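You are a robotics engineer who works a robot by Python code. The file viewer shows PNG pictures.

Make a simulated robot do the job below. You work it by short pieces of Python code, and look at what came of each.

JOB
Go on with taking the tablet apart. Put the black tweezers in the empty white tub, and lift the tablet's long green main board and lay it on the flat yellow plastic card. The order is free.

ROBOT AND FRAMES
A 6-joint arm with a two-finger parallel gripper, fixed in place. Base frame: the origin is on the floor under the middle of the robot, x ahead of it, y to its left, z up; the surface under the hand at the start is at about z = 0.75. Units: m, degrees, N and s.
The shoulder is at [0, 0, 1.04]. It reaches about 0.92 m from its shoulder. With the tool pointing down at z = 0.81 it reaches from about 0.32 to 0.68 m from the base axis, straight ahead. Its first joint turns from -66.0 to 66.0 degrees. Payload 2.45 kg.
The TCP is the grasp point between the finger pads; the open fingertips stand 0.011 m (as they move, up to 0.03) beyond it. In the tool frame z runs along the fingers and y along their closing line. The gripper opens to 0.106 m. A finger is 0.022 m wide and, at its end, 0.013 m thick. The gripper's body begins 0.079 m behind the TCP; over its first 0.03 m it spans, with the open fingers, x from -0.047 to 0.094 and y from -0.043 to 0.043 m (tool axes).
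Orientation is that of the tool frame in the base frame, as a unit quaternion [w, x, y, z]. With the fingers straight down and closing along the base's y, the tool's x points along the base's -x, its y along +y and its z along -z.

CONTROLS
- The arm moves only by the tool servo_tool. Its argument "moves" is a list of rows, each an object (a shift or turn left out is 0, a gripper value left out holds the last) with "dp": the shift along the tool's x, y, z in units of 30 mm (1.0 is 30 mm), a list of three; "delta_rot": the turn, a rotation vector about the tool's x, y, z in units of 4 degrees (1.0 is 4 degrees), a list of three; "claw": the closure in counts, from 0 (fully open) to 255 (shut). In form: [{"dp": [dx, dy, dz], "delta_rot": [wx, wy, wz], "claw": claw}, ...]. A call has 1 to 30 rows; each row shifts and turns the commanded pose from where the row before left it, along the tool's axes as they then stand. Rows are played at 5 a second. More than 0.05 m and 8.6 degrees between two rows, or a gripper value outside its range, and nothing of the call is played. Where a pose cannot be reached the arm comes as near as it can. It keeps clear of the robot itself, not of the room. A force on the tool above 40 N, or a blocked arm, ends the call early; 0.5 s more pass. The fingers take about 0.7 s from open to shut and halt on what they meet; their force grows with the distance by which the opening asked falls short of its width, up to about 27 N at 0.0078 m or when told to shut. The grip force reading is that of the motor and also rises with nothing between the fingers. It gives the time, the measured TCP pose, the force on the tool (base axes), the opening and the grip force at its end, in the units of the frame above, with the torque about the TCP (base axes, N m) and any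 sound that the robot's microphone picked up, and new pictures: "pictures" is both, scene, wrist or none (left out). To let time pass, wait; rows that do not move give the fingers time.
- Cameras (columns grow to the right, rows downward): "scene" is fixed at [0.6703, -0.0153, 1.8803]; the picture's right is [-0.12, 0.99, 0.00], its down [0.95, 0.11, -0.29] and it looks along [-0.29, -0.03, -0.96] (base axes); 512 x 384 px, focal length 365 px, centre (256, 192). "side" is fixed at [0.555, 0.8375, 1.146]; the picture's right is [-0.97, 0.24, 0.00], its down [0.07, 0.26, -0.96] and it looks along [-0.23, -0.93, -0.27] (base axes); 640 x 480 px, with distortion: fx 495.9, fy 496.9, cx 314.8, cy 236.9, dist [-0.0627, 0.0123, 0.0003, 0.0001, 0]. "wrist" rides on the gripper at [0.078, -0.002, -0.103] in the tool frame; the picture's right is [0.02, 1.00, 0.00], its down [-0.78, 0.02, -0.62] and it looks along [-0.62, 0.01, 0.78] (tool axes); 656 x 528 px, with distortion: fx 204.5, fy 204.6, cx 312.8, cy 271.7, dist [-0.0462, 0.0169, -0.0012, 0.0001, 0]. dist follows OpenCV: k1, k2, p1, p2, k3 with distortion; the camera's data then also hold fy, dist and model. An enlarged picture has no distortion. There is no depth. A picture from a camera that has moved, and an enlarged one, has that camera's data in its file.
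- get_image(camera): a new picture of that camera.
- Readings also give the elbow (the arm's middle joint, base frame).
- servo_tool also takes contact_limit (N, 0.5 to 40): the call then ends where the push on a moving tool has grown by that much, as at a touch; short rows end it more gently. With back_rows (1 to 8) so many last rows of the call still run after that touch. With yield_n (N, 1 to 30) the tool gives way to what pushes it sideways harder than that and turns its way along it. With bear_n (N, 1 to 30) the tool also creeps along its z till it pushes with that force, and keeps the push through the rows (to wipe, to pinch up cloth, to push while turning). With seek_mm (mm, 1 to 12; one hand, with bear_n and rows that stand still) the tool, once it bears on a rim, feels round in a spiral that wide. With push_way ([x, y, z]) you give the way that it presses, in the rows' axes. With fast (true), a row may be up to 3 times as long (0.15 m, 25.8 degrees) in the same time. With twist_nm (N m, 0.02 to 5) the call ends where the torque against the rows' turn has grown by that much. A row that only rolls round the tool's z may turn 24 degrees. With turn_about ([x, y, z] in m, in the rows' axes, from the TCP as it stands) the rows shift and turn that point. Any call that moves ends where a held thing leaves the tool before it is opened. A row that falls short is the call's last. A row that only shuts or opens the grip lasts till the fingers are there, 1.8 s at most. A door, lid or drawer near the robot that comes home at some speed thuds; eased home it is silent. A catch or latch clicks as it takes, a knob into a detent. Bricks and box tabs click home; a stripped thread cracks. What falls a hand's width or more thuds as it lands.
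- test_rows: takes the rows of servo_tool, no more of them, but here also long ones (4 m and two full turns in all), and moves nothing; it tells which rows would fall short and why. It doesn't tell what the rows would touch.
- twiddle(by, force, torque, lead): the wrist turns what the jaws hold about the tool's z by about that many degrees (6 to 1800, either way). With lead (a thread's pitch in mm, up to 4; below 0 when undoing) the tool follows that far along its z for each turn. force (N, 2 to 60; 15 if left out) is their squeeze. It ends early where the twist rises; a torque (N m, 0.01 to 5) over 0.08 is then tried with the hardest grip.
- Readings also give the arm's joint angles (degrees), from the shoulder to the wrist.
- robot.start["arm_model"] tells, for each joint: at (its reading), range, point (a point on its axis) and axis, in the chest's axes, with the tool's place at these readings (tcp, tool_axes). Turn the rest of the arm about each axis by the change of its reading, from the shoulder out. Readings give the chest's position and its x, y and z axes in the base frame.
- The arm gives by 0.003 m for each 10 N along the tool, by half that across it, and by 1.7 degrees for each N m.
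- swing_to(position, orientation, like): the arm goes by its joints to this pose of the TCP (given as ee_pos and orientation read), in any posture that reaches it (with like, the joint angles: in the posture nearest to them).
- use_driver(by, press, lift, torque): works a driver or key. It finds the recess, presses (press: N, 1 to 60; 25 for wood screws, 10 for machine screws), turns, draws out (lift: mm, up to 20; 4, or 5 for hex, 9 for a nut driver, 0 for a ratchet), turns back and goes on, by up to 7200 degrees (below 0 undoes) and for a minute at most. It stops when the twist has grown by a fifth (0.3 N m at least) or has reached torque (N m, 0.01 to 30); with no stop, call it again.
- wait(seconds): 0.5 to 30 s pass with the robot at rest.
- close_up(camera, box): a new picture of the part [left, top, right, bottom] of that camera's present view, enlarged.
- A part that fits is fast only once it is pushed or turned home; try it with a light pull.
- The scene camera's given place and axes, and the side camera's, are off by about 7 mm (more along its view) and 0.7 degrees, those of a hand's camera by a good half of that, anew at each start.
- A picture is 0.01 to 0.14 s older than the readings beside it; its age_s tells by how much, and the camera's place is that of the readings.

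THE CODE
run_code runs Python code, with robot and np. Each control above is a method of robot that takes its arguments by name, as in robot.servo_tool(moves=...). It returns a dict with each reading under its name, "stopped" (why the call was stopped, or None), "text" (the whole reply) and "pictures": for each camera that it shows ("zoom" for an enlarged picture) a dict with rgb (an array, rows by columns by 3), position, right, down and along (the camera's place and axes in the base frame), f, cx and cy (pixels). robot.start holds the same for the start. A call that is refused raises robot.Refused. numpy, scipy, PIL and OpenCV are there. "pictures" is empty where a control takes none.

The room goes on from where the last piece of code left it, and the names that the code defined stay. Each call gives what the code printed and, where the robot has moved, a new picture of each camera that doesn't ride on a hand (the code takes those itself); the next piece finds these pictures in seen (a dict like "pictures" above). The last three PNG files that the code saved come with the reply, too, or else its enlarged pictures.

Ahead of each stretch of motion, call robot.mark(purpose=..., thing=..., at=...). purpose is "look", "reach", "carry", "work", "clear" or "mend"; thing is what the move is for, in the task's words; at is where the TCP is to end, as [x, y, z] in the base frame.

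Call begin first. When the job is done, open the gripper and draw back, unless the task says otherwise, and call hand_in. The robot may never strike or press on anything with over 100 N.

Request:
begin()

```text
The code runs in /workdir/runs/start0.
time: 0.0
ee_pos: [0.2539, -0.3204, 1.114]
orientation: [0.0, 0.0, 1.0, 0.0]
wrist_force: [-0.2, 0.0, 0.3]
ft_torque: [0.01, 0.01, 0.0]
finger_gap: 0.1061
gripper_force: 0.1
joint angles: [51.6, 3.8, 0.0, 92.4, 0.0, 90.0, -51.6]
elbow: [0.0119, -0.0153, 1.347]
chest position: [-0.0007, -0.0003, 1.04]
chest axes: [[1.0, 0.0, 0.0], [0.0, 1.0, 0.0], [0.0, 0.0, 1.0]]
at 0 s; pictures: scene, side
```

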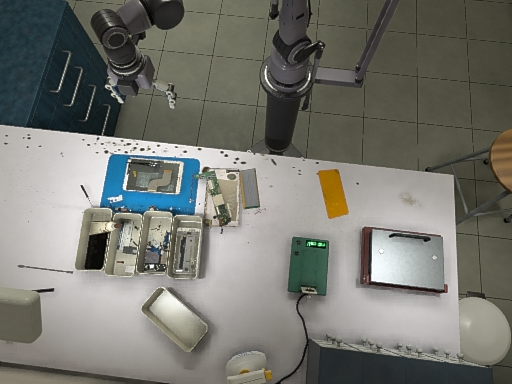

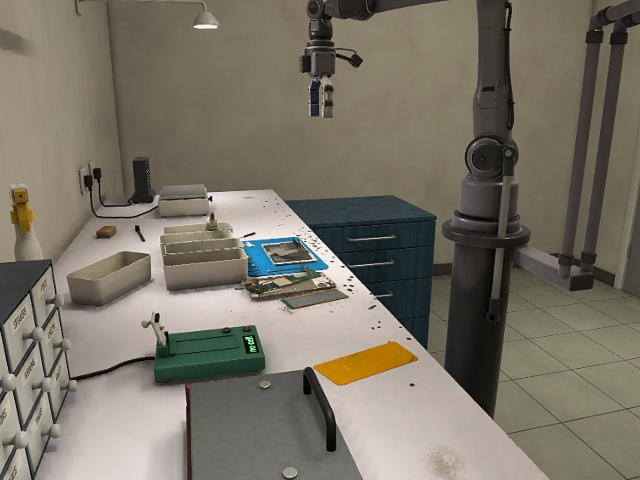

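```python
print(robot.start.keys())
print(robot.start['arm_model'])
from PIL import Image
def zoom(cam,box,name):
    r=robot.close_up(camera=cam,box=box)
    p=r['pictures']['zoom']
    Image.fromarray(p['rgb']).save(name)
    return p
z1=zoom('scene',[180,150,276,240],'z1.png')
z2=zoom('scene',[60,150,210,290],'z2.png')
z3=zoom('scene',[0,240,220,384],'z3.png')
print({k:v for k,v in z1.items() if k!='rgb'}, z1['rgb'].shape)
```

```text
dict_keys(['stopped', 'text', 'time', 'ee_pos', 'orientation', 'wrist_force', 'ft_torque', 'finger_gap', 'gripper_force', 'joint angles', 'elbow', 'chest position', 'chest axes', 'pictures', 'arm_model'])
{'at': [51.56, 3.81, 0.0, 92.41, 0.0, 90.0, -51.56], 'range': [[-64.0, 64.0], [-52.0, 84.0], [0.0, 0.0], [28.0, 167.0], [-164.0, 164.0], [-115.0, 115.0], [-172.0, 172.0]], 'point': [[0.0, 0.0, -0.115], [0.0, 0.0, 0.0], [0.0039, -0.0049, 0.0934], [0.0129, -0.0162, 0.3113], [0.1918, -0.2416, 0.2992], [0.2539, -0.3199, 0.2992], [0.2539, -0.3199, 0.2352]], 'axis': [[0.0, 0.0, -1.0], [0.0, 0.0, 0.0], [0.0, 0.0, 0.0], [0.0, 0.0, 0.0], [0.6217, -0.7833, 0.0], [0.7833, 0.6216, -0.0001], [0.0, -0.0001, -1.0]], 'slides': [False, False, False, False, False, False, False], 'tcp': [0.2539, -0.32, 0.0732], 'tool_axes': [[-1.0, 0.0, 0.0], [0.0, 1.0, -0.0001], [0.0, -0.0001, -1.0]]}
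{'position': array([ 0.6703, -0.0153,  1.8803]), 'right': array([-0.1187,  0.9929,  0.    ]), 'down': array([ 0.9501,  0.1136, -0.2907]), 'along': array([-0.2886, -0.0345, -0.9568]), 'f': 1557.2, 'cx': 375.5, 'cy': 179.2, 'age_s': 0.023} (384, 512, 3)
at 0 s; pictures: z1.png, z2.png, z3.png
```

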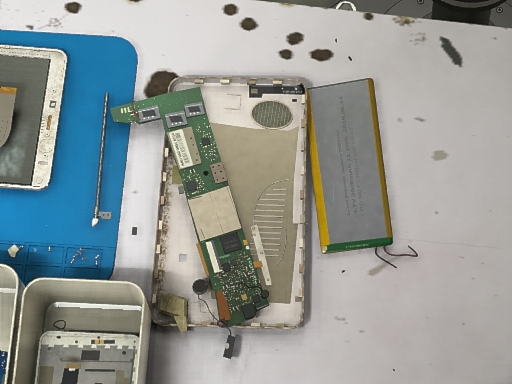

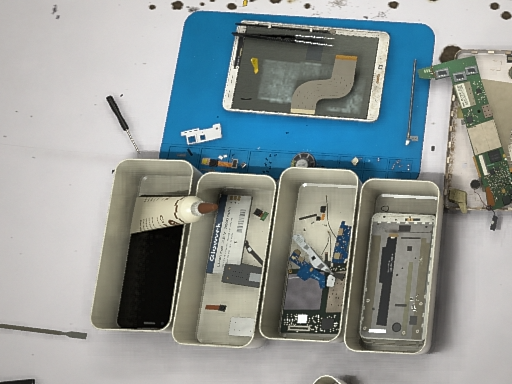

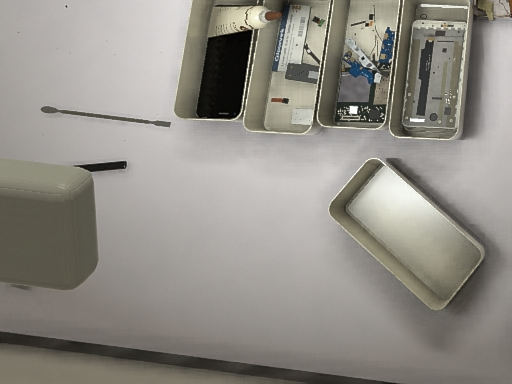

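```python
z4=zoom('scene',[115,145,191,202],'z4.png')
z5=zoom('side',[235,225,355,315],'z5.png')
z6=zoom('side',[80,190,200,280],'z6.png')
```

```text
at 0 s; pictures: z4.png, z5.png, z6.png
```

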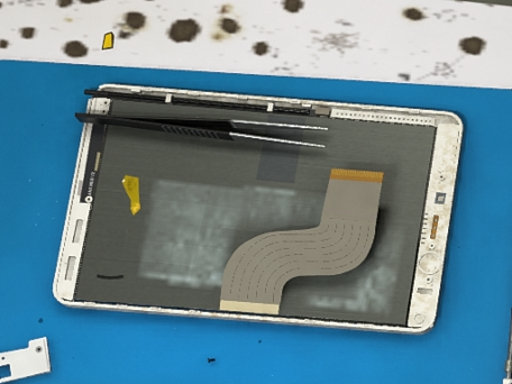

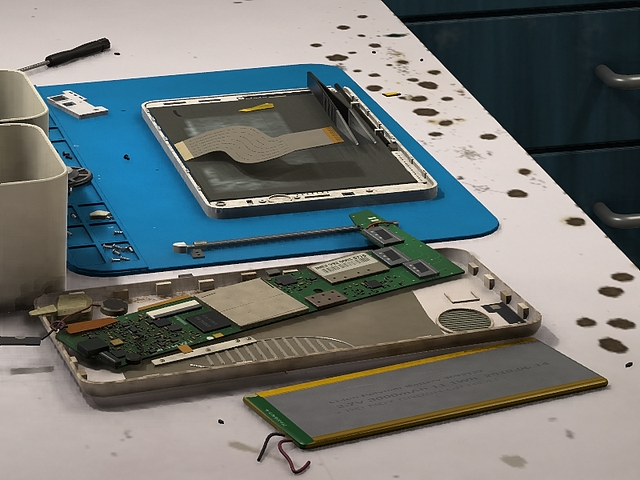

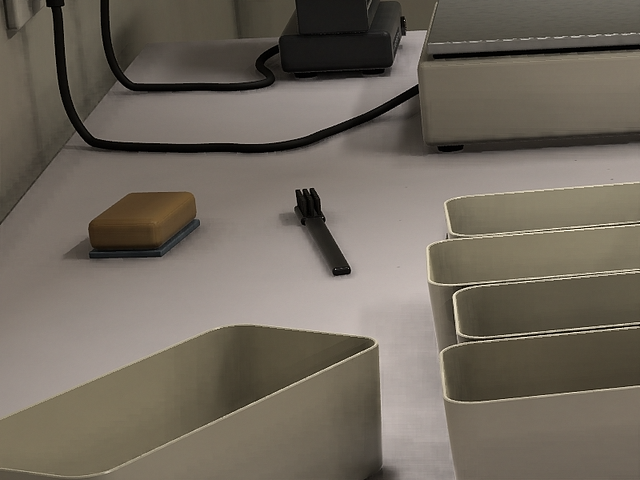

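```python
z7=zoom('scene',[122,150,170,186],'z7.png')
z8=zoom('side',[282,230,322,260],'z8.png')
z9=zoom('side',[232,260,340,310],'z9.png')
for n in ['z7.png','z8.png','z9.png']:
    im=Image.open(n); im=im.resize((im.width*2,im.height*2),Image.LANCZOS); im.save(n)
```

```text
at 0 s; pictures: z7.png, z8.png, z9.png
```

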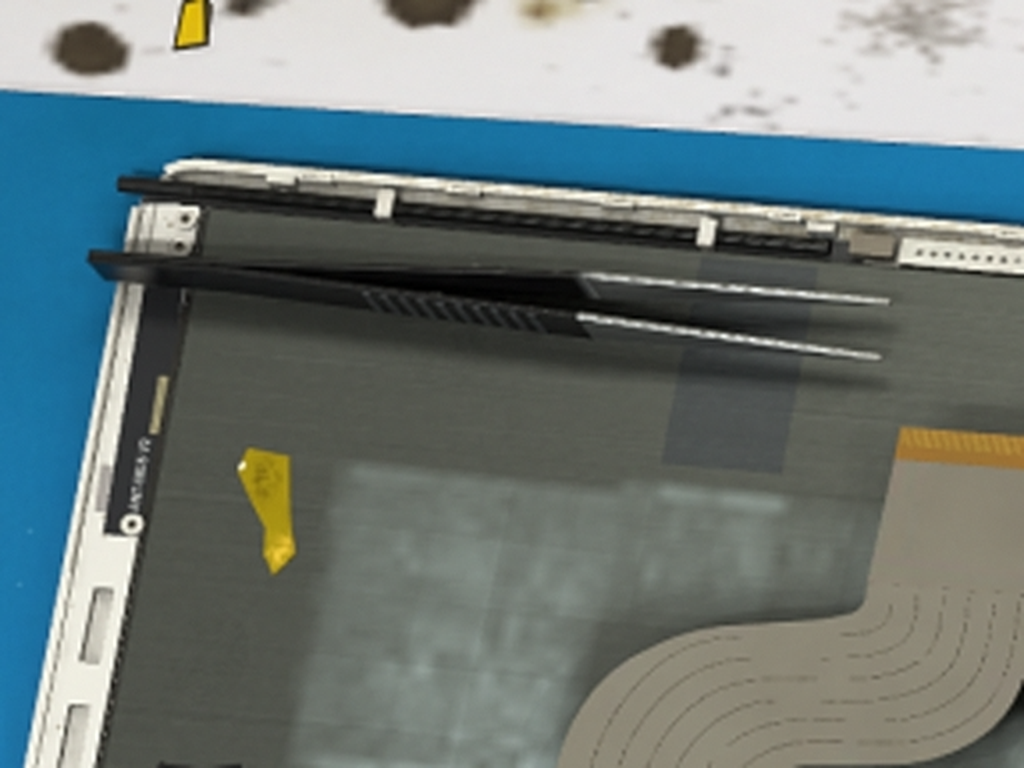

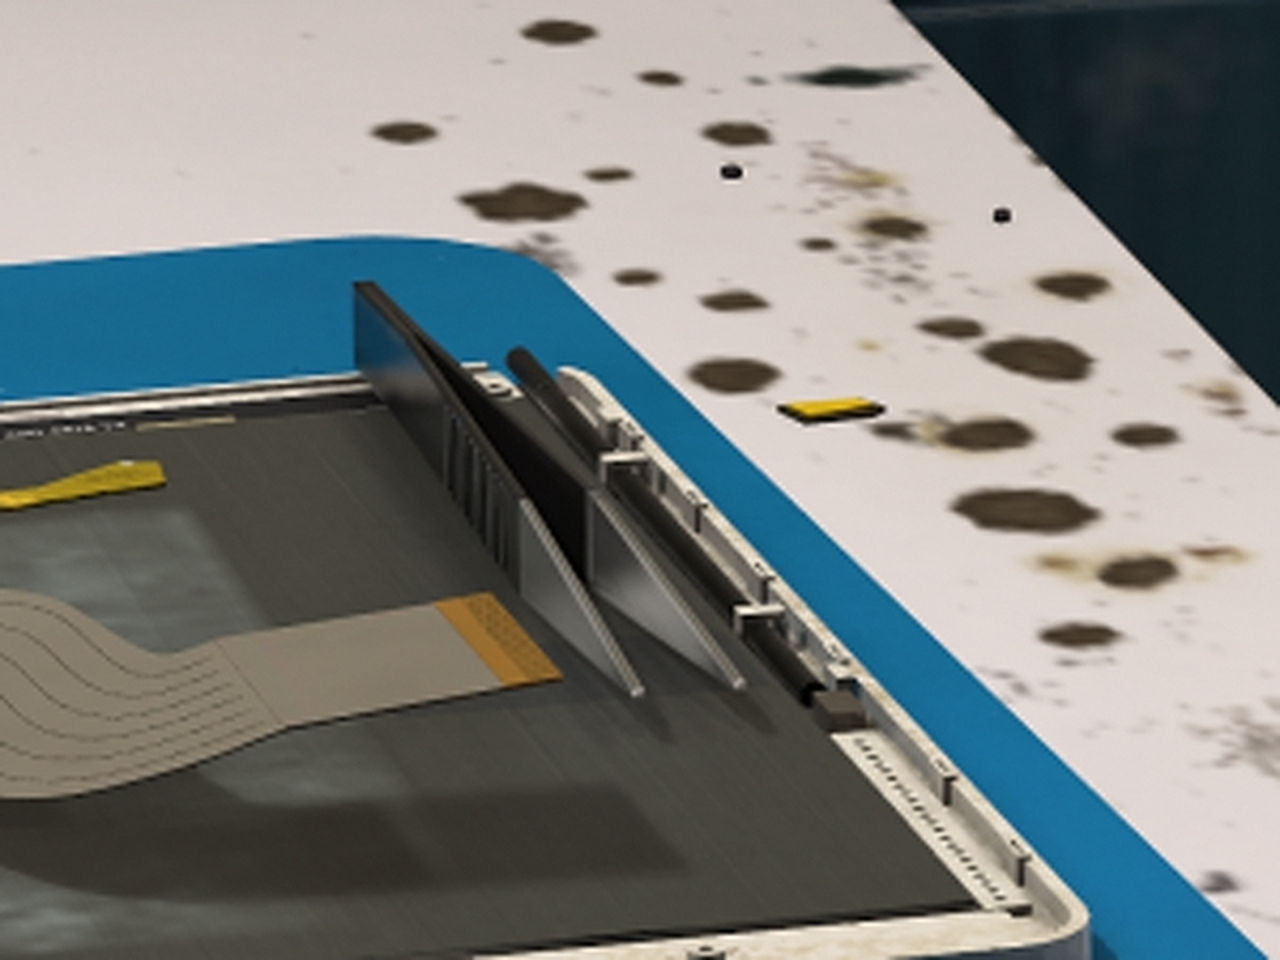

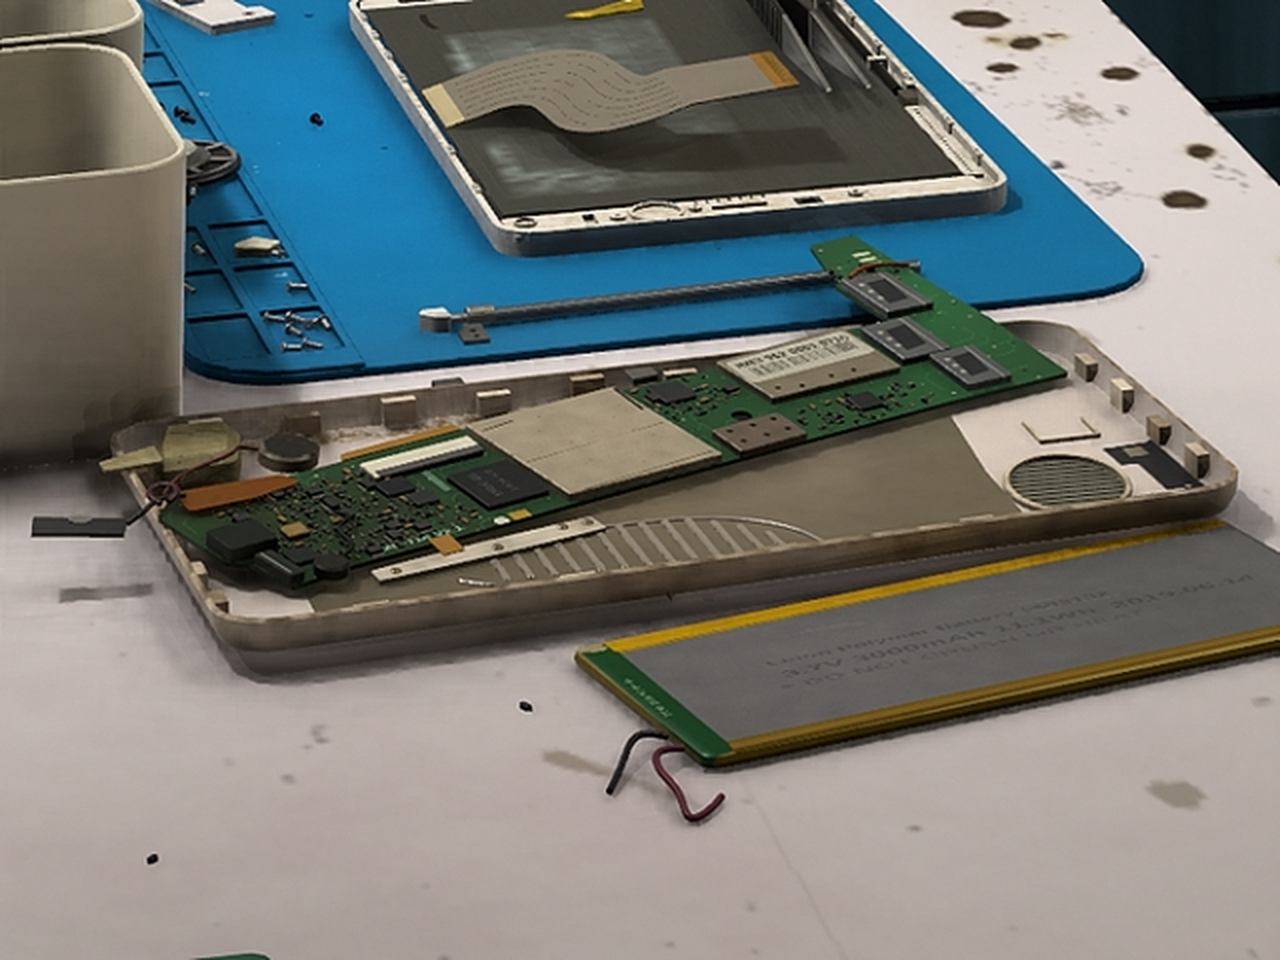

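```python
import cv2
from scipy.spatial.transform import Rotation as Rot
np.set_printoptions(precision=4,suppress=True)
def ray(p,u,v):
    if p.get('dist') is not None:
        K=np.array([[p['f'],0,p['cx']],[0,p.get('fy',p['f']),p['cy']],[0,0,1]])
        x,y=cv2.undistortPoints(np.array([[[u,v]]],float),K,np.array(p['dist'],float))[0,0]
    else:
        x=(u-p['cx'])/p['f']; y=(v-p['cy'])/p.get('fy',p['f'])
    d=x*np.array(p['right'])+y*np.array(p['down'])+np.array(p['along'])
    return np.array(p['position'],float), d/np.linalg.norm(d)
def onz(p,u,v,z):
    o,d=ray(p,u,v); return o+d*(z-o[2])/d[2]
def tri(*obs):
    A=np.zeros((3,3));b=np.zeros(3);R=[]
    for p,u,v in obs:
        o,d=ray(p,u,v); M=np.eye(3)-np.outer(d,d); A+=M;b+=M@o;R.append((o,M))
    X=np.linalg.solve(A,b)
    return X,[round(float(np.linalg.norm(M@(X-o))),4) for o,M in R]
def proj(p,X):
    X=np.array(X,float)-p['position']
    c=np.array([X@p['right'],X@p['down'],X@p['along']])
    K=np.array([[p['f'],0,p['cx']],[0,p.get('fy',p['f']),p['cy']],[0,0,1]])
    dist=np.array(p['dist'],float) if p.get('dist') is not None else np.zeros(5)
    return cv2.projectPoints(c.reshape(1,3),np.zeros(3),np.zeros(3),K,dist)[0][0,0]
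print('tip1',tri((z7,880/2,357/2),(z8,638/2,692/2)))
print('tip2',tri((z7,889/2,301/2),(z8,740/2,685/2)))
print('heel top',tri((z7,90/2,254/2),(z8,364/2,284/2)))
print('shoulder1 top',tri((z7,579/2,315/2),(z8,523/2,500/2)))
print('shoulder2 top',tri((z7,584/2,274/2),(z8,592/2,490/2)))
print('yellow bit',tri((z7,192/2,25/2),(z8,830/2,408/2)))
print('spot',tri((z7,90/2,48/2),(z8,735/2,375/2)))
print('board corner',tri((z1,200,88),(z9,1068/2,375/2)))
print('board ear',tri((z1,111,109),(z9,853/2,237/2)))
print('batt',tri((z1,393,243),(z9,710/2,762/2)))
print('speaker',tri((z1,272,114),(z9,1067/2,481/2)))
w0=robot.get_image(camera='wrist')['pictures']['wrist']
print({k:v for k,v in w0.items() if k!='rgb'})
Image.fromarray(w0['rgb']).save('w0.png')
```

```text
tip1 (array([ 0.2851, -0.3685,  0.7578]), [0.0032, 0.0032])
tip2 (array([ 0.2759, -0.369 ,  0.7576]), [0.0033, 0.0033])
heel top (array([ 0.2839, -0.4918,  0.7604]), [0.0033, 0.0033])
shoulder1 top (array([ 0.2853, -0.4145,  0.7618]), [0.0033, 0.0033])
shoulder2 top (array([ 0.2788, -0.4149,  0.7621]), [0.0034, 0.0034])
yellow bit (array([ 0.239 , -0.4908,  0.7453]), [0.0034, 0.0034])
spot (array([ 0.2446, -0.5062,  0.7447]), [0.0035, 0.0035])
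board corner (array([ 0.2756, -0.1995,  0.7505]), [0.0029, 0.0029])
board ear (array([ 0.304 , -0.2626,  0.7602]), [0.003, 0.003])
batt (array([ 0.38  , -0.0373,  0.7501]), [0.0025, 0.0025])
speaker (array([ 0.2909, -0.1413,  0.7521]), [0.0033, 0.0033])
{'position': array([ 0.1763, -0.3222,  1.2151]), 'right': array([-0.0216,  0.9998,  0.0007]), 'down': array([0.7836, 0.0165, 0.621 ]), 'along': array([ 0.6208,  0.014 , -0.7838]), 'f': 204.5, 'cx': 312.8, 'cy': 271.7, 'fy': 204.6, 'dist': array([-0.0462,  0.0169, -0.0012,  0.0001,  0.    ]), 'model': 'radial', 'age_s': 0.029}
at 0 s; pictures: w0.png
```

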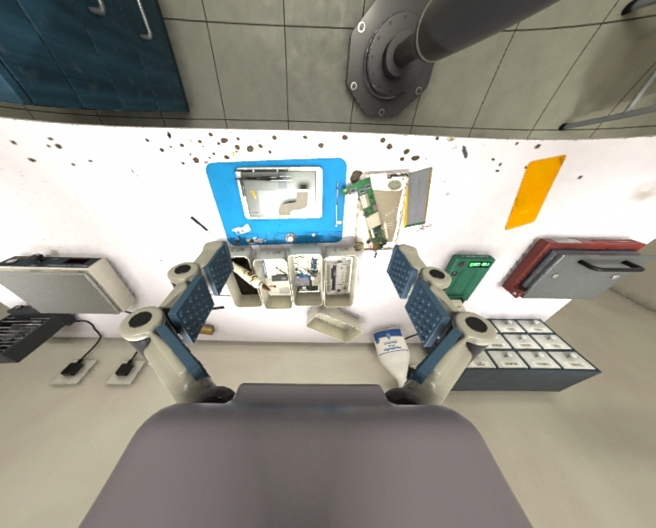

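```python
wa=zoom('wrist',[225,150,335,238],'wa.png')
wb=zoom('wrist',[335,155,455,255],'wb.png')
wc=zoom('wrist',[480,140,600,240],'wc.png')
print({k:v for k,v in wa.items() if k!='rgb'}, wa['rgb'].shape)
for n in ['wa.png','wb.png']:
    im=Image.open(n); im=im.resize((im.width*2,im.height*2),Image.LANCZOS); im.save(n)
```

```text
{'position': array([ 0.1763, -0.3222,  1.2151]), 'right': array([-0.0216,  0.9998,  0.0007]), 'down': array([0.7836, 0.0165, 0.621 ]), 'along': array([ 0.6208,  0.014 , -0.7838]), 'f': 1196.6, 'cx': 524.0, 'cy': 724.6, 'age_s': 0.029} (527, 656, 3)
at 0 s; pictures: wc.png, wa.png, wb.png
```

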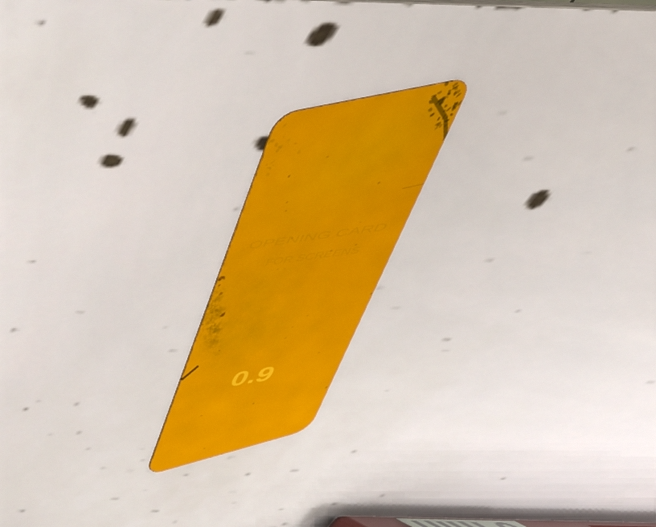

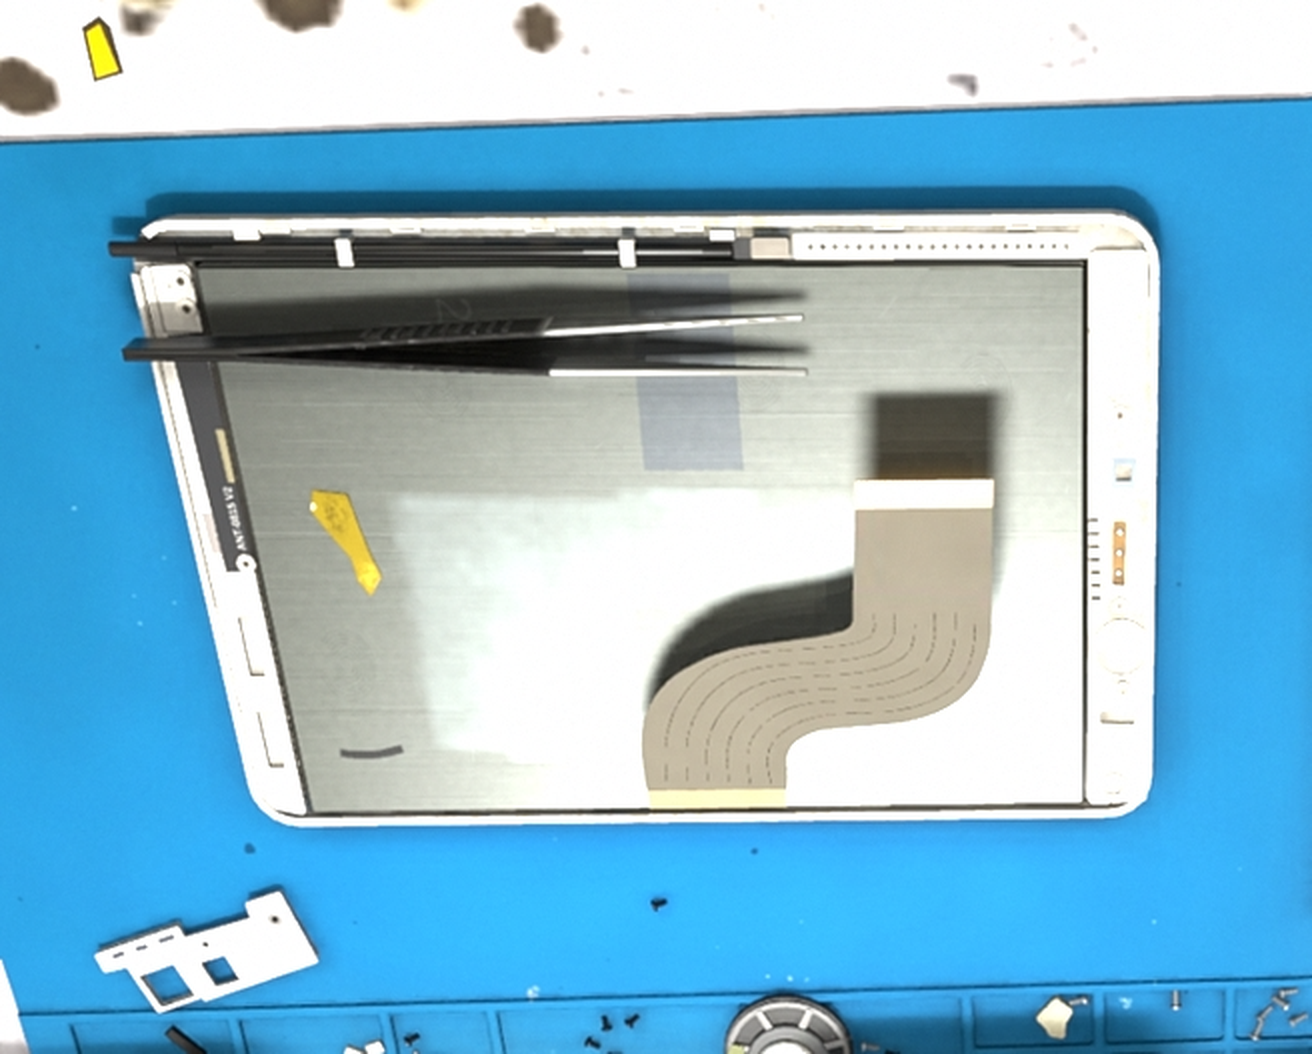

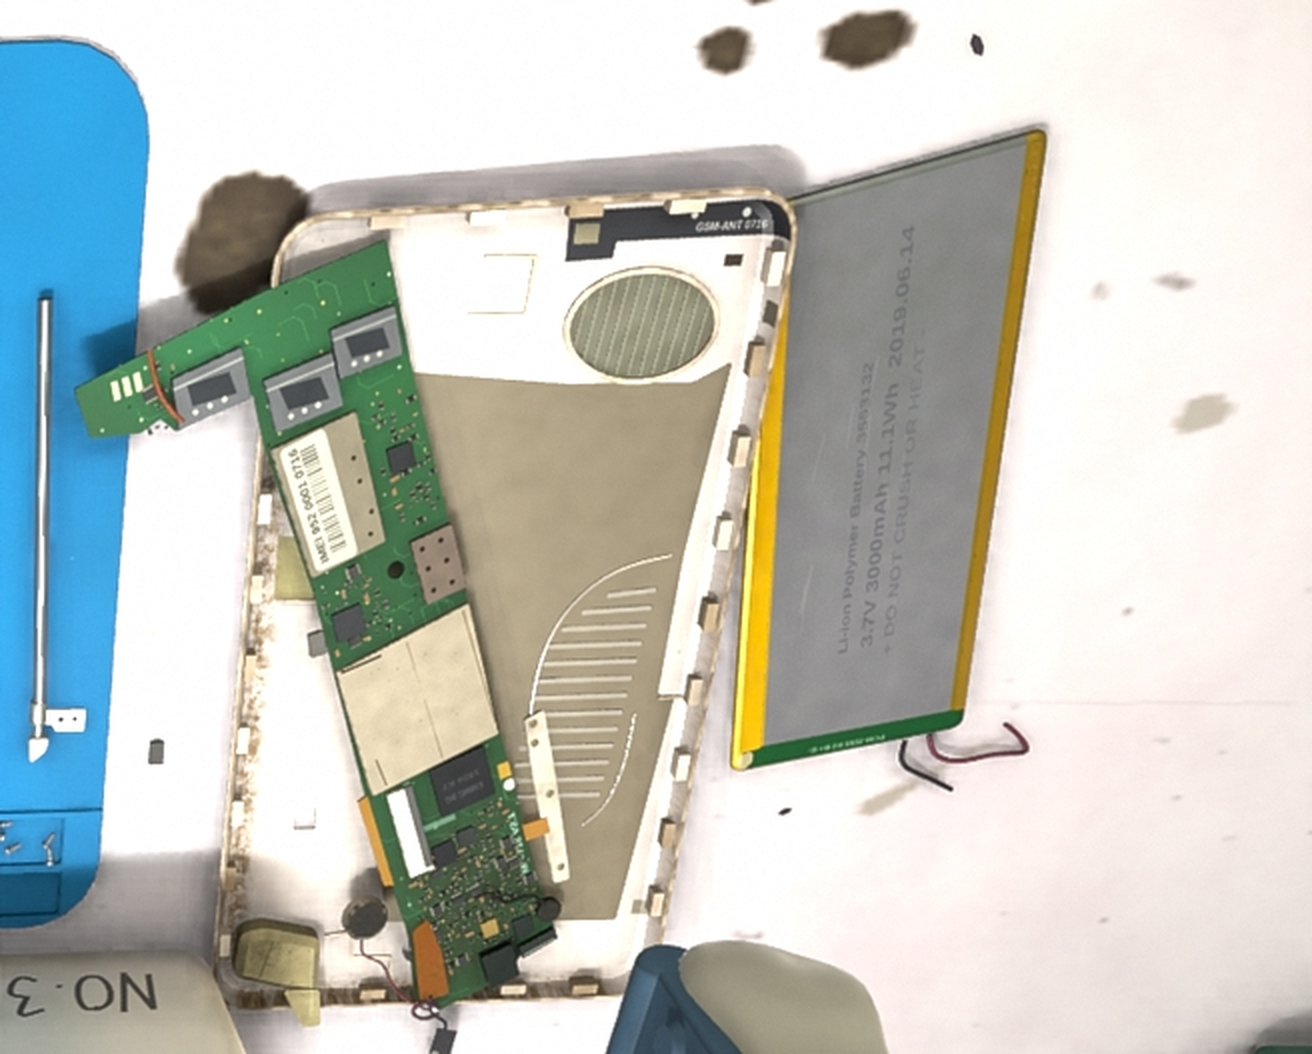

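```python
zc=zoom('scene',[290,155,386,227],'zc.png')
sc=zoom('side',[305,320,435,410],'sc.png')
zt=zoom('scene',[130,278,226,358],'zt.png')
for n in ['zc.png','zt.png','sc.png']:
    im=Image.open(n); im=im.resize((im.width*2,im.height*2),Image.LANCZOS); im.save(n)
```

```text
at 0 s; pictures: zc.png, zt.png, sc.png
```

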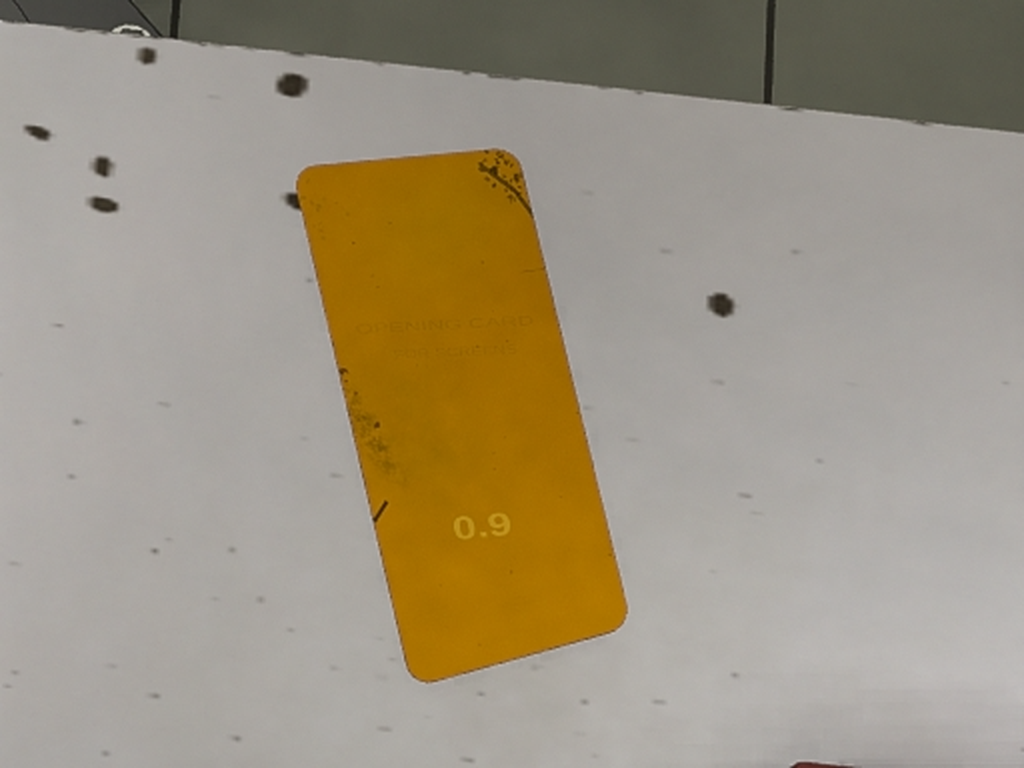

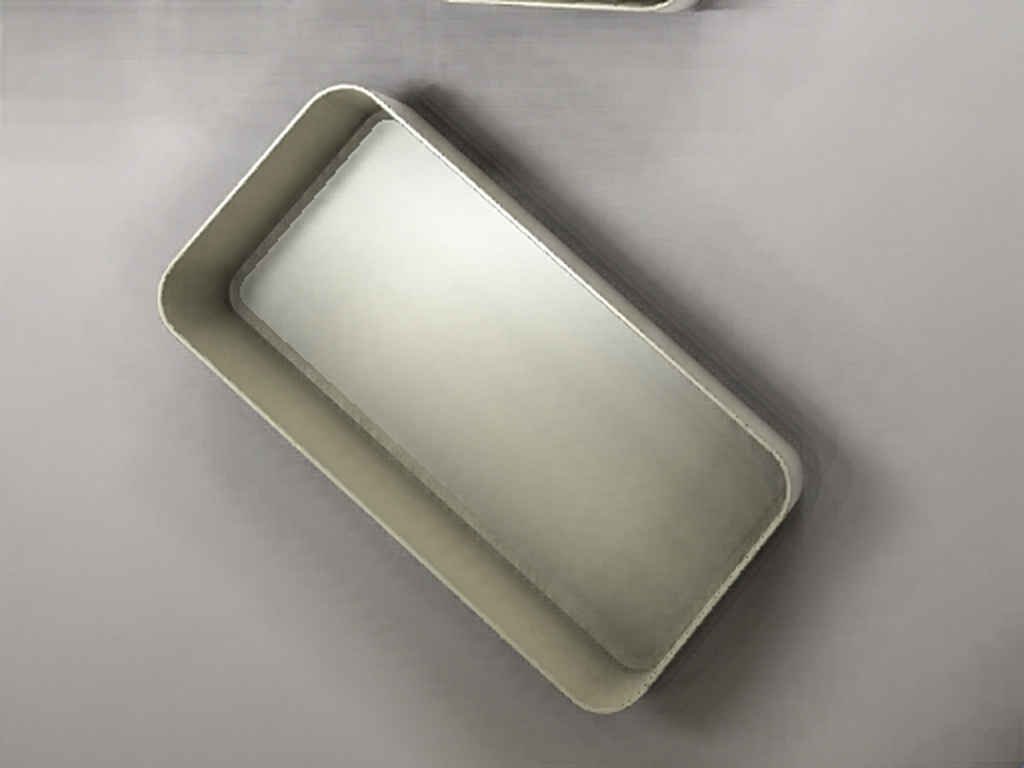

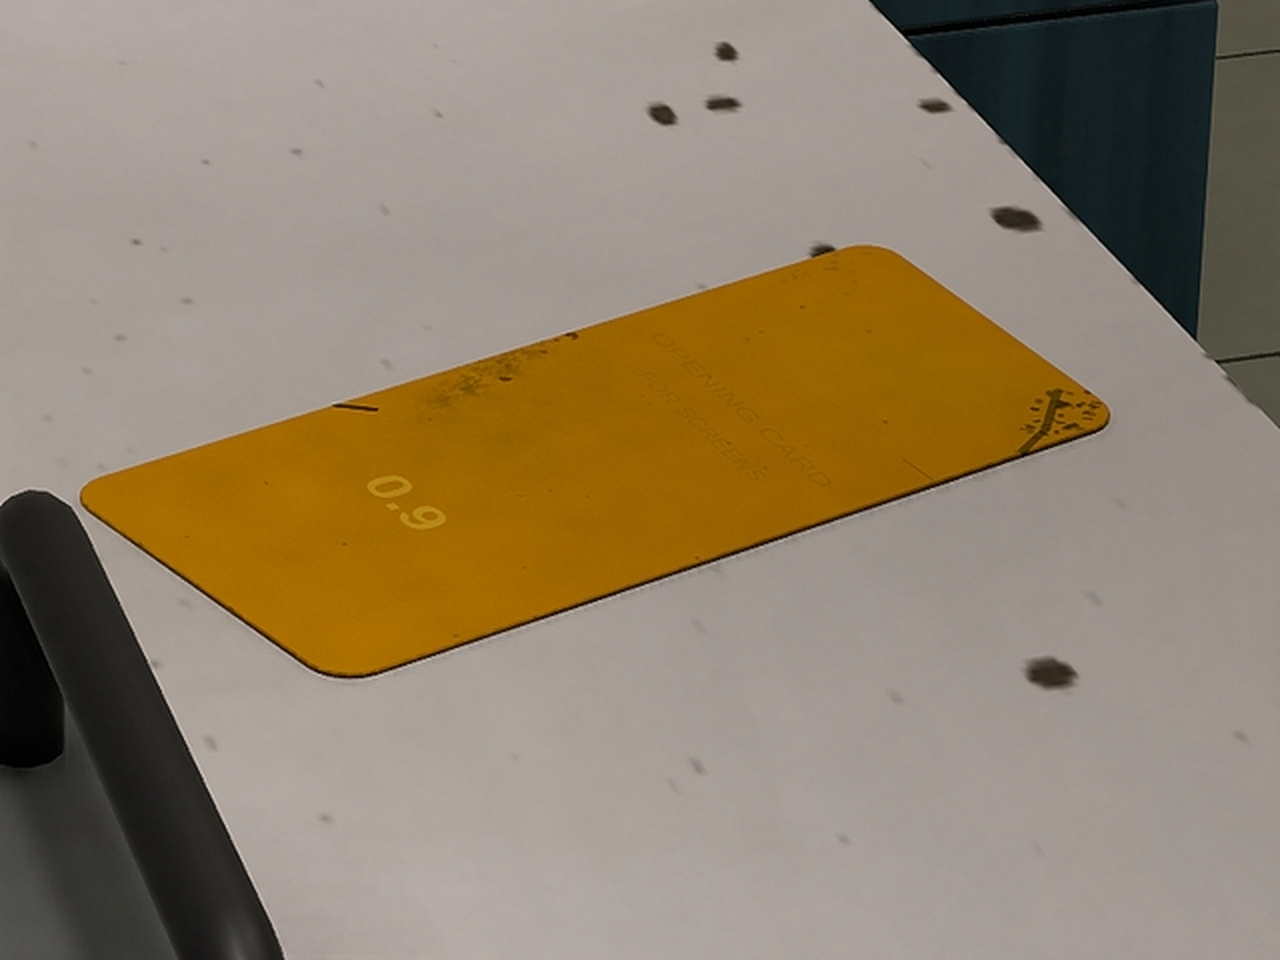

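```python
st=zoom('side',[55,235,165,318],'st.png')
wt=zoom('wrist',[280,280,390,368],'wt.png')
zb=zoom('scene',[180,164,266,236],'zb.png')
for n in ['st.png','wt.png','zb.png']:
    im=Image.open(n); im=im.resize((im.width*2,im.height*2),Image.LANCZOS); im.save(n)
```

```text
at 0 s; pictures: st.png, wt.png, zb.png
```

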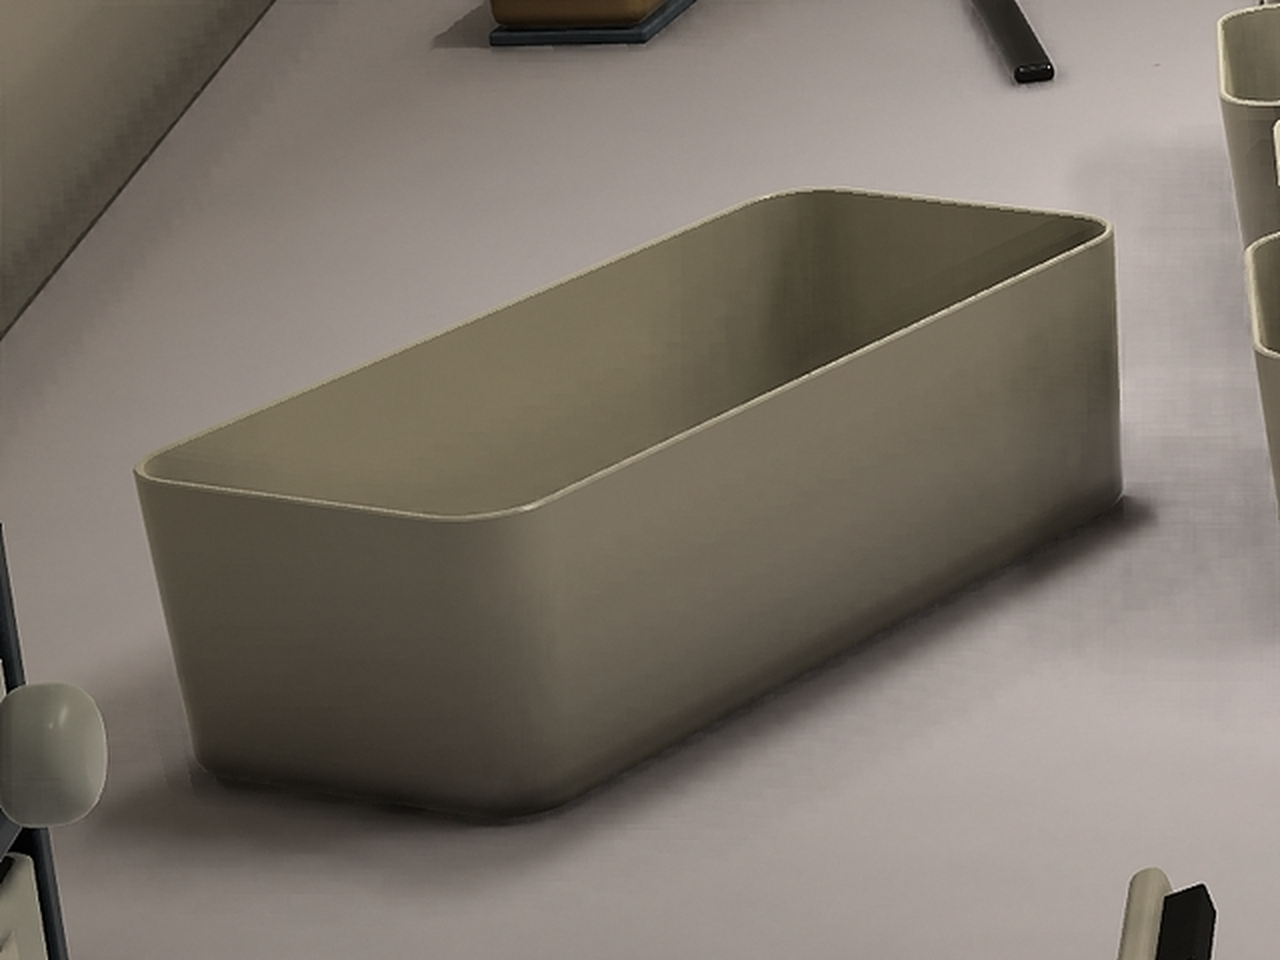

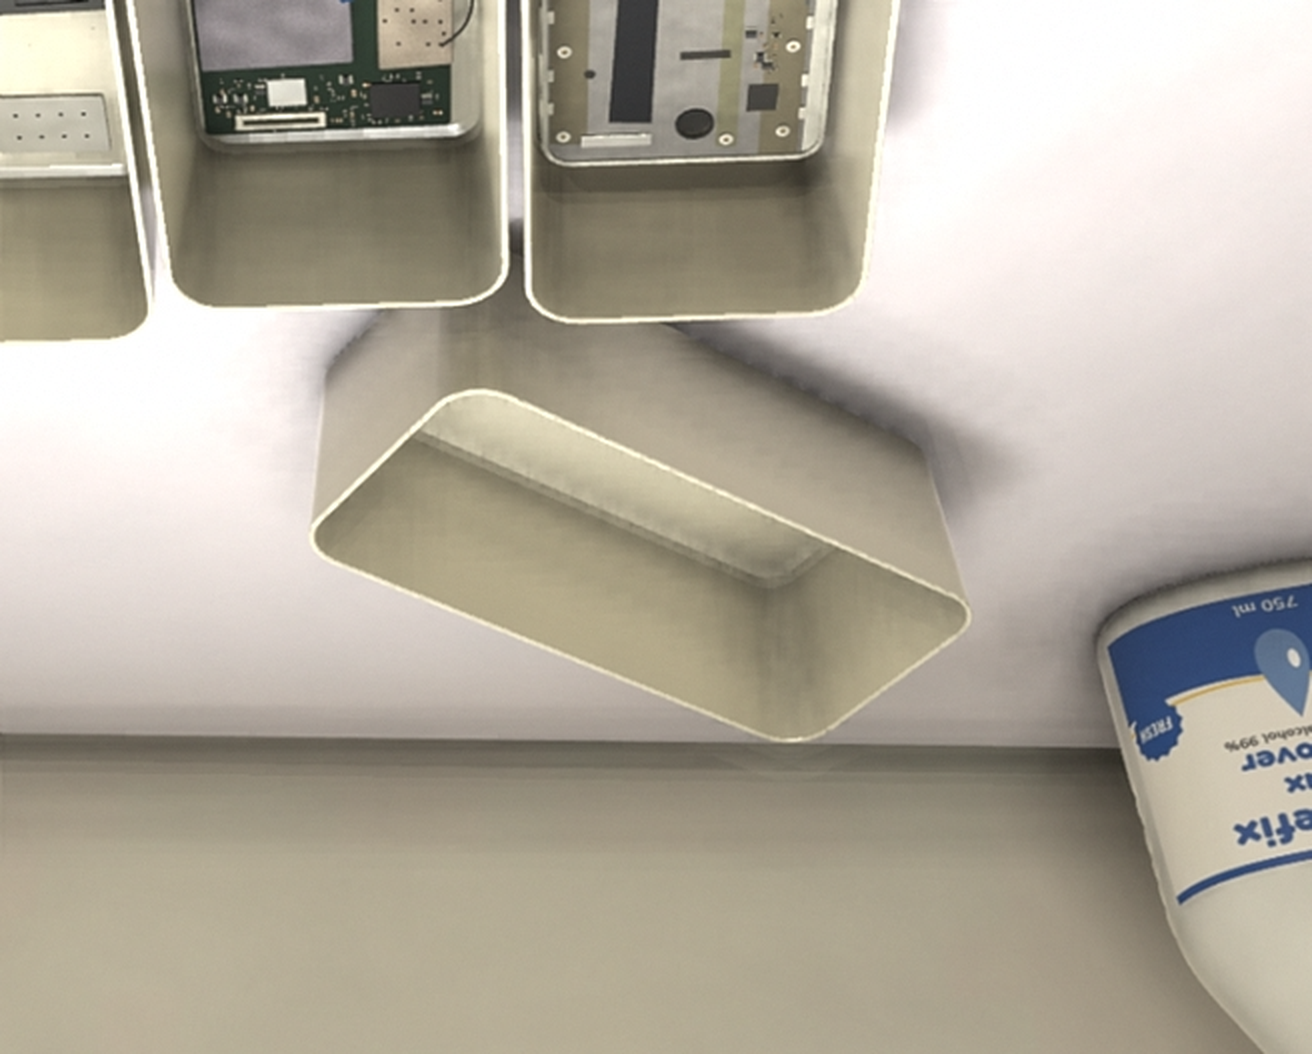

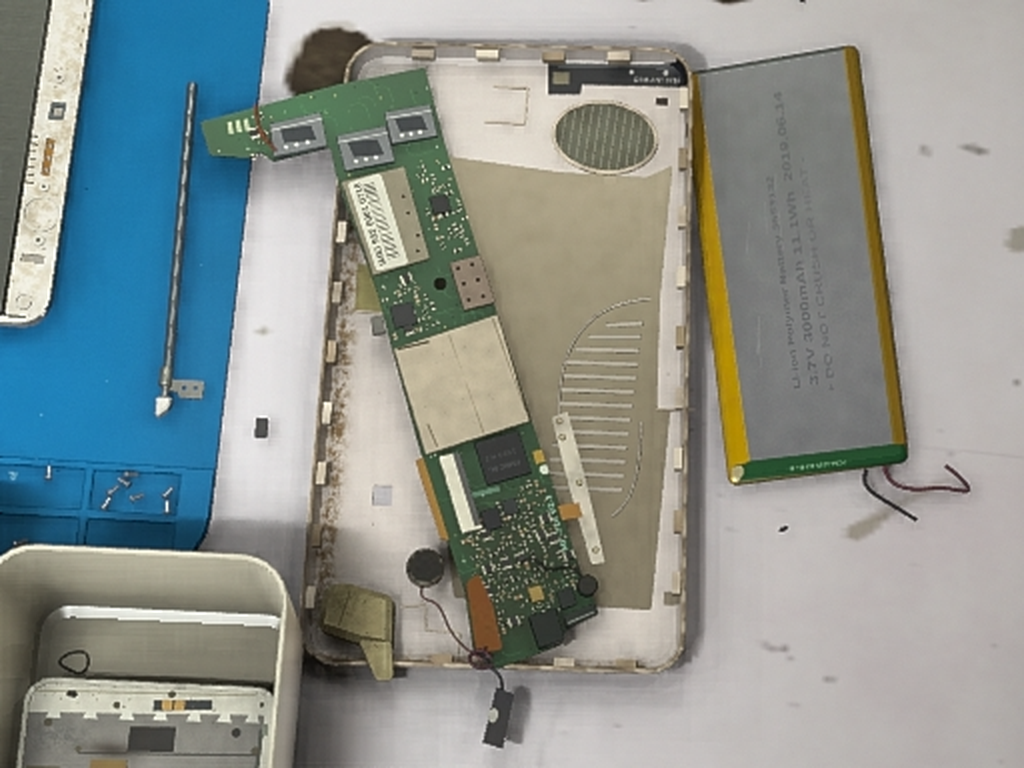

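```python
from scipy.optimize import least_squares
def q2R(q): return Rot.from_quat([q[1],q[2],q[3],q[0]]).as_matrix()
R0=q2R(robot.start['orientation'])
for p in [z1,z2,z3,z4,z7,zc,zt,zb]: p['cam']='scene'
for p in [z5,z6,z8,z9,sc,st]: p['cam']='side'
for p in [w0,wa,wb,wc,wt]: p['cam']='wrist'; p['Rt']=R0
def H(p,u,v): return (p,(u+.5)/2-.5,(v+.5)/2-.5)
OBS={
'tip1':[H(z7,880,357),H(z8,638,692),H(wa,807,372)],
'tip2':[H(z7,889,301),H(z8,740,685),H(wa,803,318)],
'heel':[H(z7,90,254),H(z8,364,284),H(wa,124,353)],
'sh1':[H(z7,579,315),H(z8,523,500),H(wa,551,373)],
'sh2':[H(z7,584,274),H(z8,592,490),H(wa,545,333)],
'ybit':[H(z7,192,25),H(z8,830,408),H(wa,102,48)],
'T_spot':[H(z7,90,48),H(z8,735,375),H(wa,22,85)],
'T_spot2':[H(z7,677,46),H(z8,1078,634),H(wa,538,27)],
'clip1':[H(z7,385,203),H(z8,622,458),H(wa,345,252)],
'clip2':[H(z7,706,231),H(z8,758,611),H(wa,627,252)],
'bcorner':[H(zb,426,69),H(z9,1068,375),H(wb,387,241)],
'ear':[H(zb,201,122),H(z9,853,237),H(wb,75,389)],
'ear2':[H(zb,211,156),H(z9,811,246),H(wb,90,436)],
'spk':[H(zb,605,137),H(z9,1067,481),H(wb,641,323)],
'bbit':[H(zb,784,528),H(z9,525,706),H(wb,785,811)],
'hole':[H(zb,440,284),H(z9,741,414),H(wb,396,569)],
'shA':[H(zb,396,349),H(z9,611,387),H(wb,338,670)],
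'shB':[H(zb,497,316),H(z9,722,457),H(wb,468,605)],
'shC':[H(zb,528,420),H(z9,571,494),H(wb,498,734)],
'shD':[H(zb,428,453),H(z9,467,421),H(wb,375,793)],
'vib':[H(zb,425,566),H(z9,288,445),H(wb,364,918)],
'gold':[H(zb,536,594),H(z9,293,529),H(wb,490,928)],
'mic':[H(zb,588,585),H(z9,332,563),H(wb,549,909)],
'strip1':[H(zb,560,420),H(z9,590,522),H(wb,535,724)],
'strip2':[H(zb,596,549),H(z9,396,571),H(wb,560,866)],
'dongle':[H(zb,498,717),H(z9,79,521)],
'T_c1':[H(zc,720,304),H(sc,1051,673),(wc,538,199)],
'T_c2':[H(zc,291,84),H(sc,1016,219),(wc,321,34)],
'T_c3':[H(zc,103,204),H(sc,662,114),(wc,111,160)],
'T_c4':[H(zc,37,131),H(sc,726,51),(wc,89,101)],
'T_c5':[H(zc,147,55),H(sc,934,105),(wc,214,17)],
'cardmark':[H(zc,386,502),H(sc,377,409),(wc,198,366)],
}
def corr(p,x):
    i={'scene':0,'side':6,'wrist':12}[p['cam']]
    t=x[i:i+3]; r=x[i+3:i+6]
    if p['cam']=='wrist': t=p['Rt']@t; r=p['Rt']@r
    M=Rot.from_rotvec(r).as_matrix()
    q={k:v for k,v in p.items() if k!='rgb'}
    q['position']=np.array(p['position'])+t
    for k in ['right','down','along']: q[k]=M@np.array(p[k])
    return q
def BA(verbose=True,extra=None):
    names=list(OBS)
    X0=np.array([tri(*OBS[n])[0] for n in names])
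    def res(x):
        out=[]
        P=x[19:].reshape(-1,3); cache={}
        for n,X in zip(names,P):
            for p,u,v in OBS[n]:
                if id(p) not in cache: cache[id(p)]=corr(p,x)
                q=cache[id(p)]
                o,d=ray(q,u,v); e=X-o; dist=e@d; e=e-dist*d
                out+=list(e/(0.0002+0.0003*dist))
            if n.startswith('T_'): out.append((X[2]-x[18])/0.0003)
        for i,(st_,sr) in zip([0,6,12],[(0.005,0.007),(0.005,0.007),(0.0025,0.004)]):
            out+=list(x[i:i+3]/st_)+list(x[i+3:i+6]/sr)
        out.append((x[18]-0.75)/0.01)
        if extra: out+=list(extra(x,dict(zip(names,P))))
        return np.array(out)
    x0=np.r_[np.zeros(18),0.75,X0.ravel()]
    s=least_squares(res,x0,loss='soft_l1',f_scale=2,x_scale=0.001)
    x=s.x; P=dict(zip(names,x[19:].reshape(-1,3)))
    if verbose:
        print('cam',x[:18].reshape(3,6),'table',x[18],'cost',s.cost)
        for n in names: print(n,P[n],tri(*[(corr(p,x),u,v) for p,u,v in OBS[n]])[1])
    return x,P
XC,P=BA()
```

```text
cam [[-0.0018 -0.003  -0.0129  0.0025 -0.0059 -0.0011]
 [ 0.0052  0.0042 -0.0011 -0.0024 -0.0003 -0.0016]
 [ 0.0007 -0.0003 -0.0028  0.0002 -0.0003 -0.0046]] table 0.7472877464984033 cost 12.168747530578429
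tip1 [ 0.2923 -0.3627  0.7594] [0.0001, 0.0001, 0.0001]
tip2 [ 0.2832 -0.363   0.7593] [0.0001, 0.0002, 0.0002]
heel [ 0.2914 -0.4837  0.7629] [0.0001, 0.0001, 0.0001]
sh1 [ 0.2925 -0.4079  0.7637] [0.0001, 0.0001, 0.0001]
sh2 [ 0.2859 -0.4083  0.7639] [0.0001, 0.0001, 0.0]
ybit [ 0.2464 -0.4826  0.7475] [0.0003, 0.0001, 0.0003]
T_spot [ 0.2523 -0.4976  0.7473] [0.0001, 0.0, 0.0001]
T_spot2 [ 0.2413 -0.4076  0.7473] [0.0001, 0.0001, 0.0001]
clip1 [ 0.2754 -0.4436  0.7561] [0.0001, 0.0001, 0.0]
clip2 [ 0.2741 -0.394   0.756 ] [0.0001, 0.0001, 0.0001]
bcorner [ 0.2822 -0.1965  0.7509] [0.0, 0.0001, 0.0001]
ear [ 0.3105 -0.2593  0.761 ] [0.0002, 0.0001, 0.0001]
ear2 [ 0.3203 -0.2549  0.761 ] [0.0003, 0.0002, 0.0002]
spk [ 0.2971 -0.1396  0.7513] [0.0003, 0.0003, 0.0004]
bbit [ 0.4108 -0.0708  0.7476] [0.0001, 0.0001, 0.0001]
hole [ 0.3501 -0.1815  0.7544] [0.0001, 0.0001, 0.0002]
shA [ 0.3728 -0.1912  0.7583] [0.0002, 0.0004, 0.0003]
shB [ 0.358  -0.1631  0.7536] [0.0002, 0.0003, 0.0003]
shC [ 0.3889 -0.1492  0.7545] [0.0003, 0.0003, 0.0003]
shD [ 0.403  -0.1768  0.7594] [0.0003, 0.0003, 0.0003]
vib [ 0.437  -0.1727  0.7594] [0.0002, 0.0002, 0.0002]
gold [ 0.4408 -0.1395  0.7562] [0.0001, 0.0, 0.0001]
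mic [ 0.4359 -0.1252  0.7546] [0.0001, 0.0001, 0.0001]
strip1 [ 0.3872 -0.1402  0.7523] [0.0002, 0.0003, 0.0003]
strip2 [ 0.4247 -0.1245  0.7525] [0.0001, 0.0001, 0.0002]
dongle [ 0.4783 -0.145   0.7592] [0.0001, 0.0001]
T_c1 [0.2706 0.2662 0.7473] [0.0, 0.0001, 0.0]
T_c2 [0.2151 0.1323 0.7473] [0.0001, 0.0, 0.0001]
T_c3 [0.2608 0.0781 0.7473] [0.0, 0.0001, 0.0001]
T_c4 [0.2398 0.0562 0.7474] [0.0001, 0.0001, 0.0001]
T_c5 [0.2109 0.0874 0.7473] [0.0002, 0.0001, 0.0001]
cardmark [0.3446 0.1696 0.7481] [0.0002, 0.0001, 0.0]
at 0 s; pictures: none, as the robot has not moved
```

```python
def C(p): return corr(p,XC)
def oz(p,u,v,z): 
    _,a,b=H(p,u,v); return onz(C(p),a,b,z)
ZT=XC[18]
# tub rim
rim_scene=[(343,85),(160,298),(603,712),(792,485)]
print(tri((C(zt),343/2,86/2),(C(st),1100/2,222/2),(C(wt),478/2,391/2)))
print(tri((C(zt),160/2,298/2),(C(st),800/2,191/2),(C(wt),314/2,538/2)))
print(tri((C(zt),603/2,712/2),(C(st),142/2,470/2),(C(wt),795/2,740/2)))
print(tri((C(zt),792/2,485/2),(C(st),490/2,517/2),(C(wt),968/2,615/2)))
# card
cc=[oz(zc,u,v,ZT+.001) for u,v in [(293,168),(518,145),(631,627),(413,687)]]
print(np.array(cc), np.mean(cc,0), [np.linalg.norm(cc[i]-cc[i-1]) for i in range(4)])
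d=(cc[2]+cc[3]-cc[0]-cc[1]); print('card dir',np.degrees(np.arctan2(d[1],d[0])))
# board plane
bp=np.array([P[n] for n in ['bcorner','ear','ear2','hole']])
A=np.c_[bp[:,:2],np.ones(4)]; co=np.linalg.lstsq(A,bp[:,2],rcond=None)[0]; print(co,A@co-bp[:,2])
sp=np.array([P[n] for n in ['shA','shB','shC','shD']]); print(sp[:,2]-np.c_[sp[:,:2],np.ones(4)]@co)
d=P['shD']-P['shA']+P['shC']-P['shB']; print('board dir',np.degrees(np.arctan2(d[1],d[0])))
# shell rim
for uv in [(352,45),(690,50),(685,668),(305,662)]: print(oz(zb,*uv,0.757))
d=(P['tip1']+P['tip2'])/2-P['heel']; print('tw dir',np.degrees(np.arctan2(d[1],d[0])),np.linalg.norm(d))
```

```text
(array([ 0.6643, -0.2872,  0.8058]), [0.0009, 0.0007, 0.0008])
(array([ 0.7277, -0.3291,  0.8047]), [0.0007, 0.0009, 0.0003])
(array([ 0.8216, -0.1831,  0.8048]), [0.0008, 0.0014, 0.0009])
(array([ 0.757 , -0.1409,  0.805 ]), [0.0007, 0.001, 0.0012])
[[0.2427 0.1347 0.7483]
 [0.2271 0.2025 0.7483]
 [0.3744 0.2437 0.7483]
 [0.4001 0.181  0.7483]] [0.3111 0.1905 0.7483] [np.float64(0.16399118371560878), np.float64(0.06960079126250145), np.float64(0.15294053597084692), np.float64(0.06776820079951308)]
card dir 16.027181649389483
[ 0.0775 -0.124   0.7047] [ 0.     -0.0001  0.0001 -0.    ]
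[0.001  0.0009 0.0012 0.0015]
board dir 24.81152876190495
[ 0.2793 -0.2189  0.757 ]
[ 0.2687 -0.1169  0.757 ]
[ 0.4575 -0.0936  0.757 ]
[ 0.4687 -0.203   0.757 ]
tw dir 91.70437194033046 0.12092153244843576
at 0 s; pictures: none, as the robot has not moved
```

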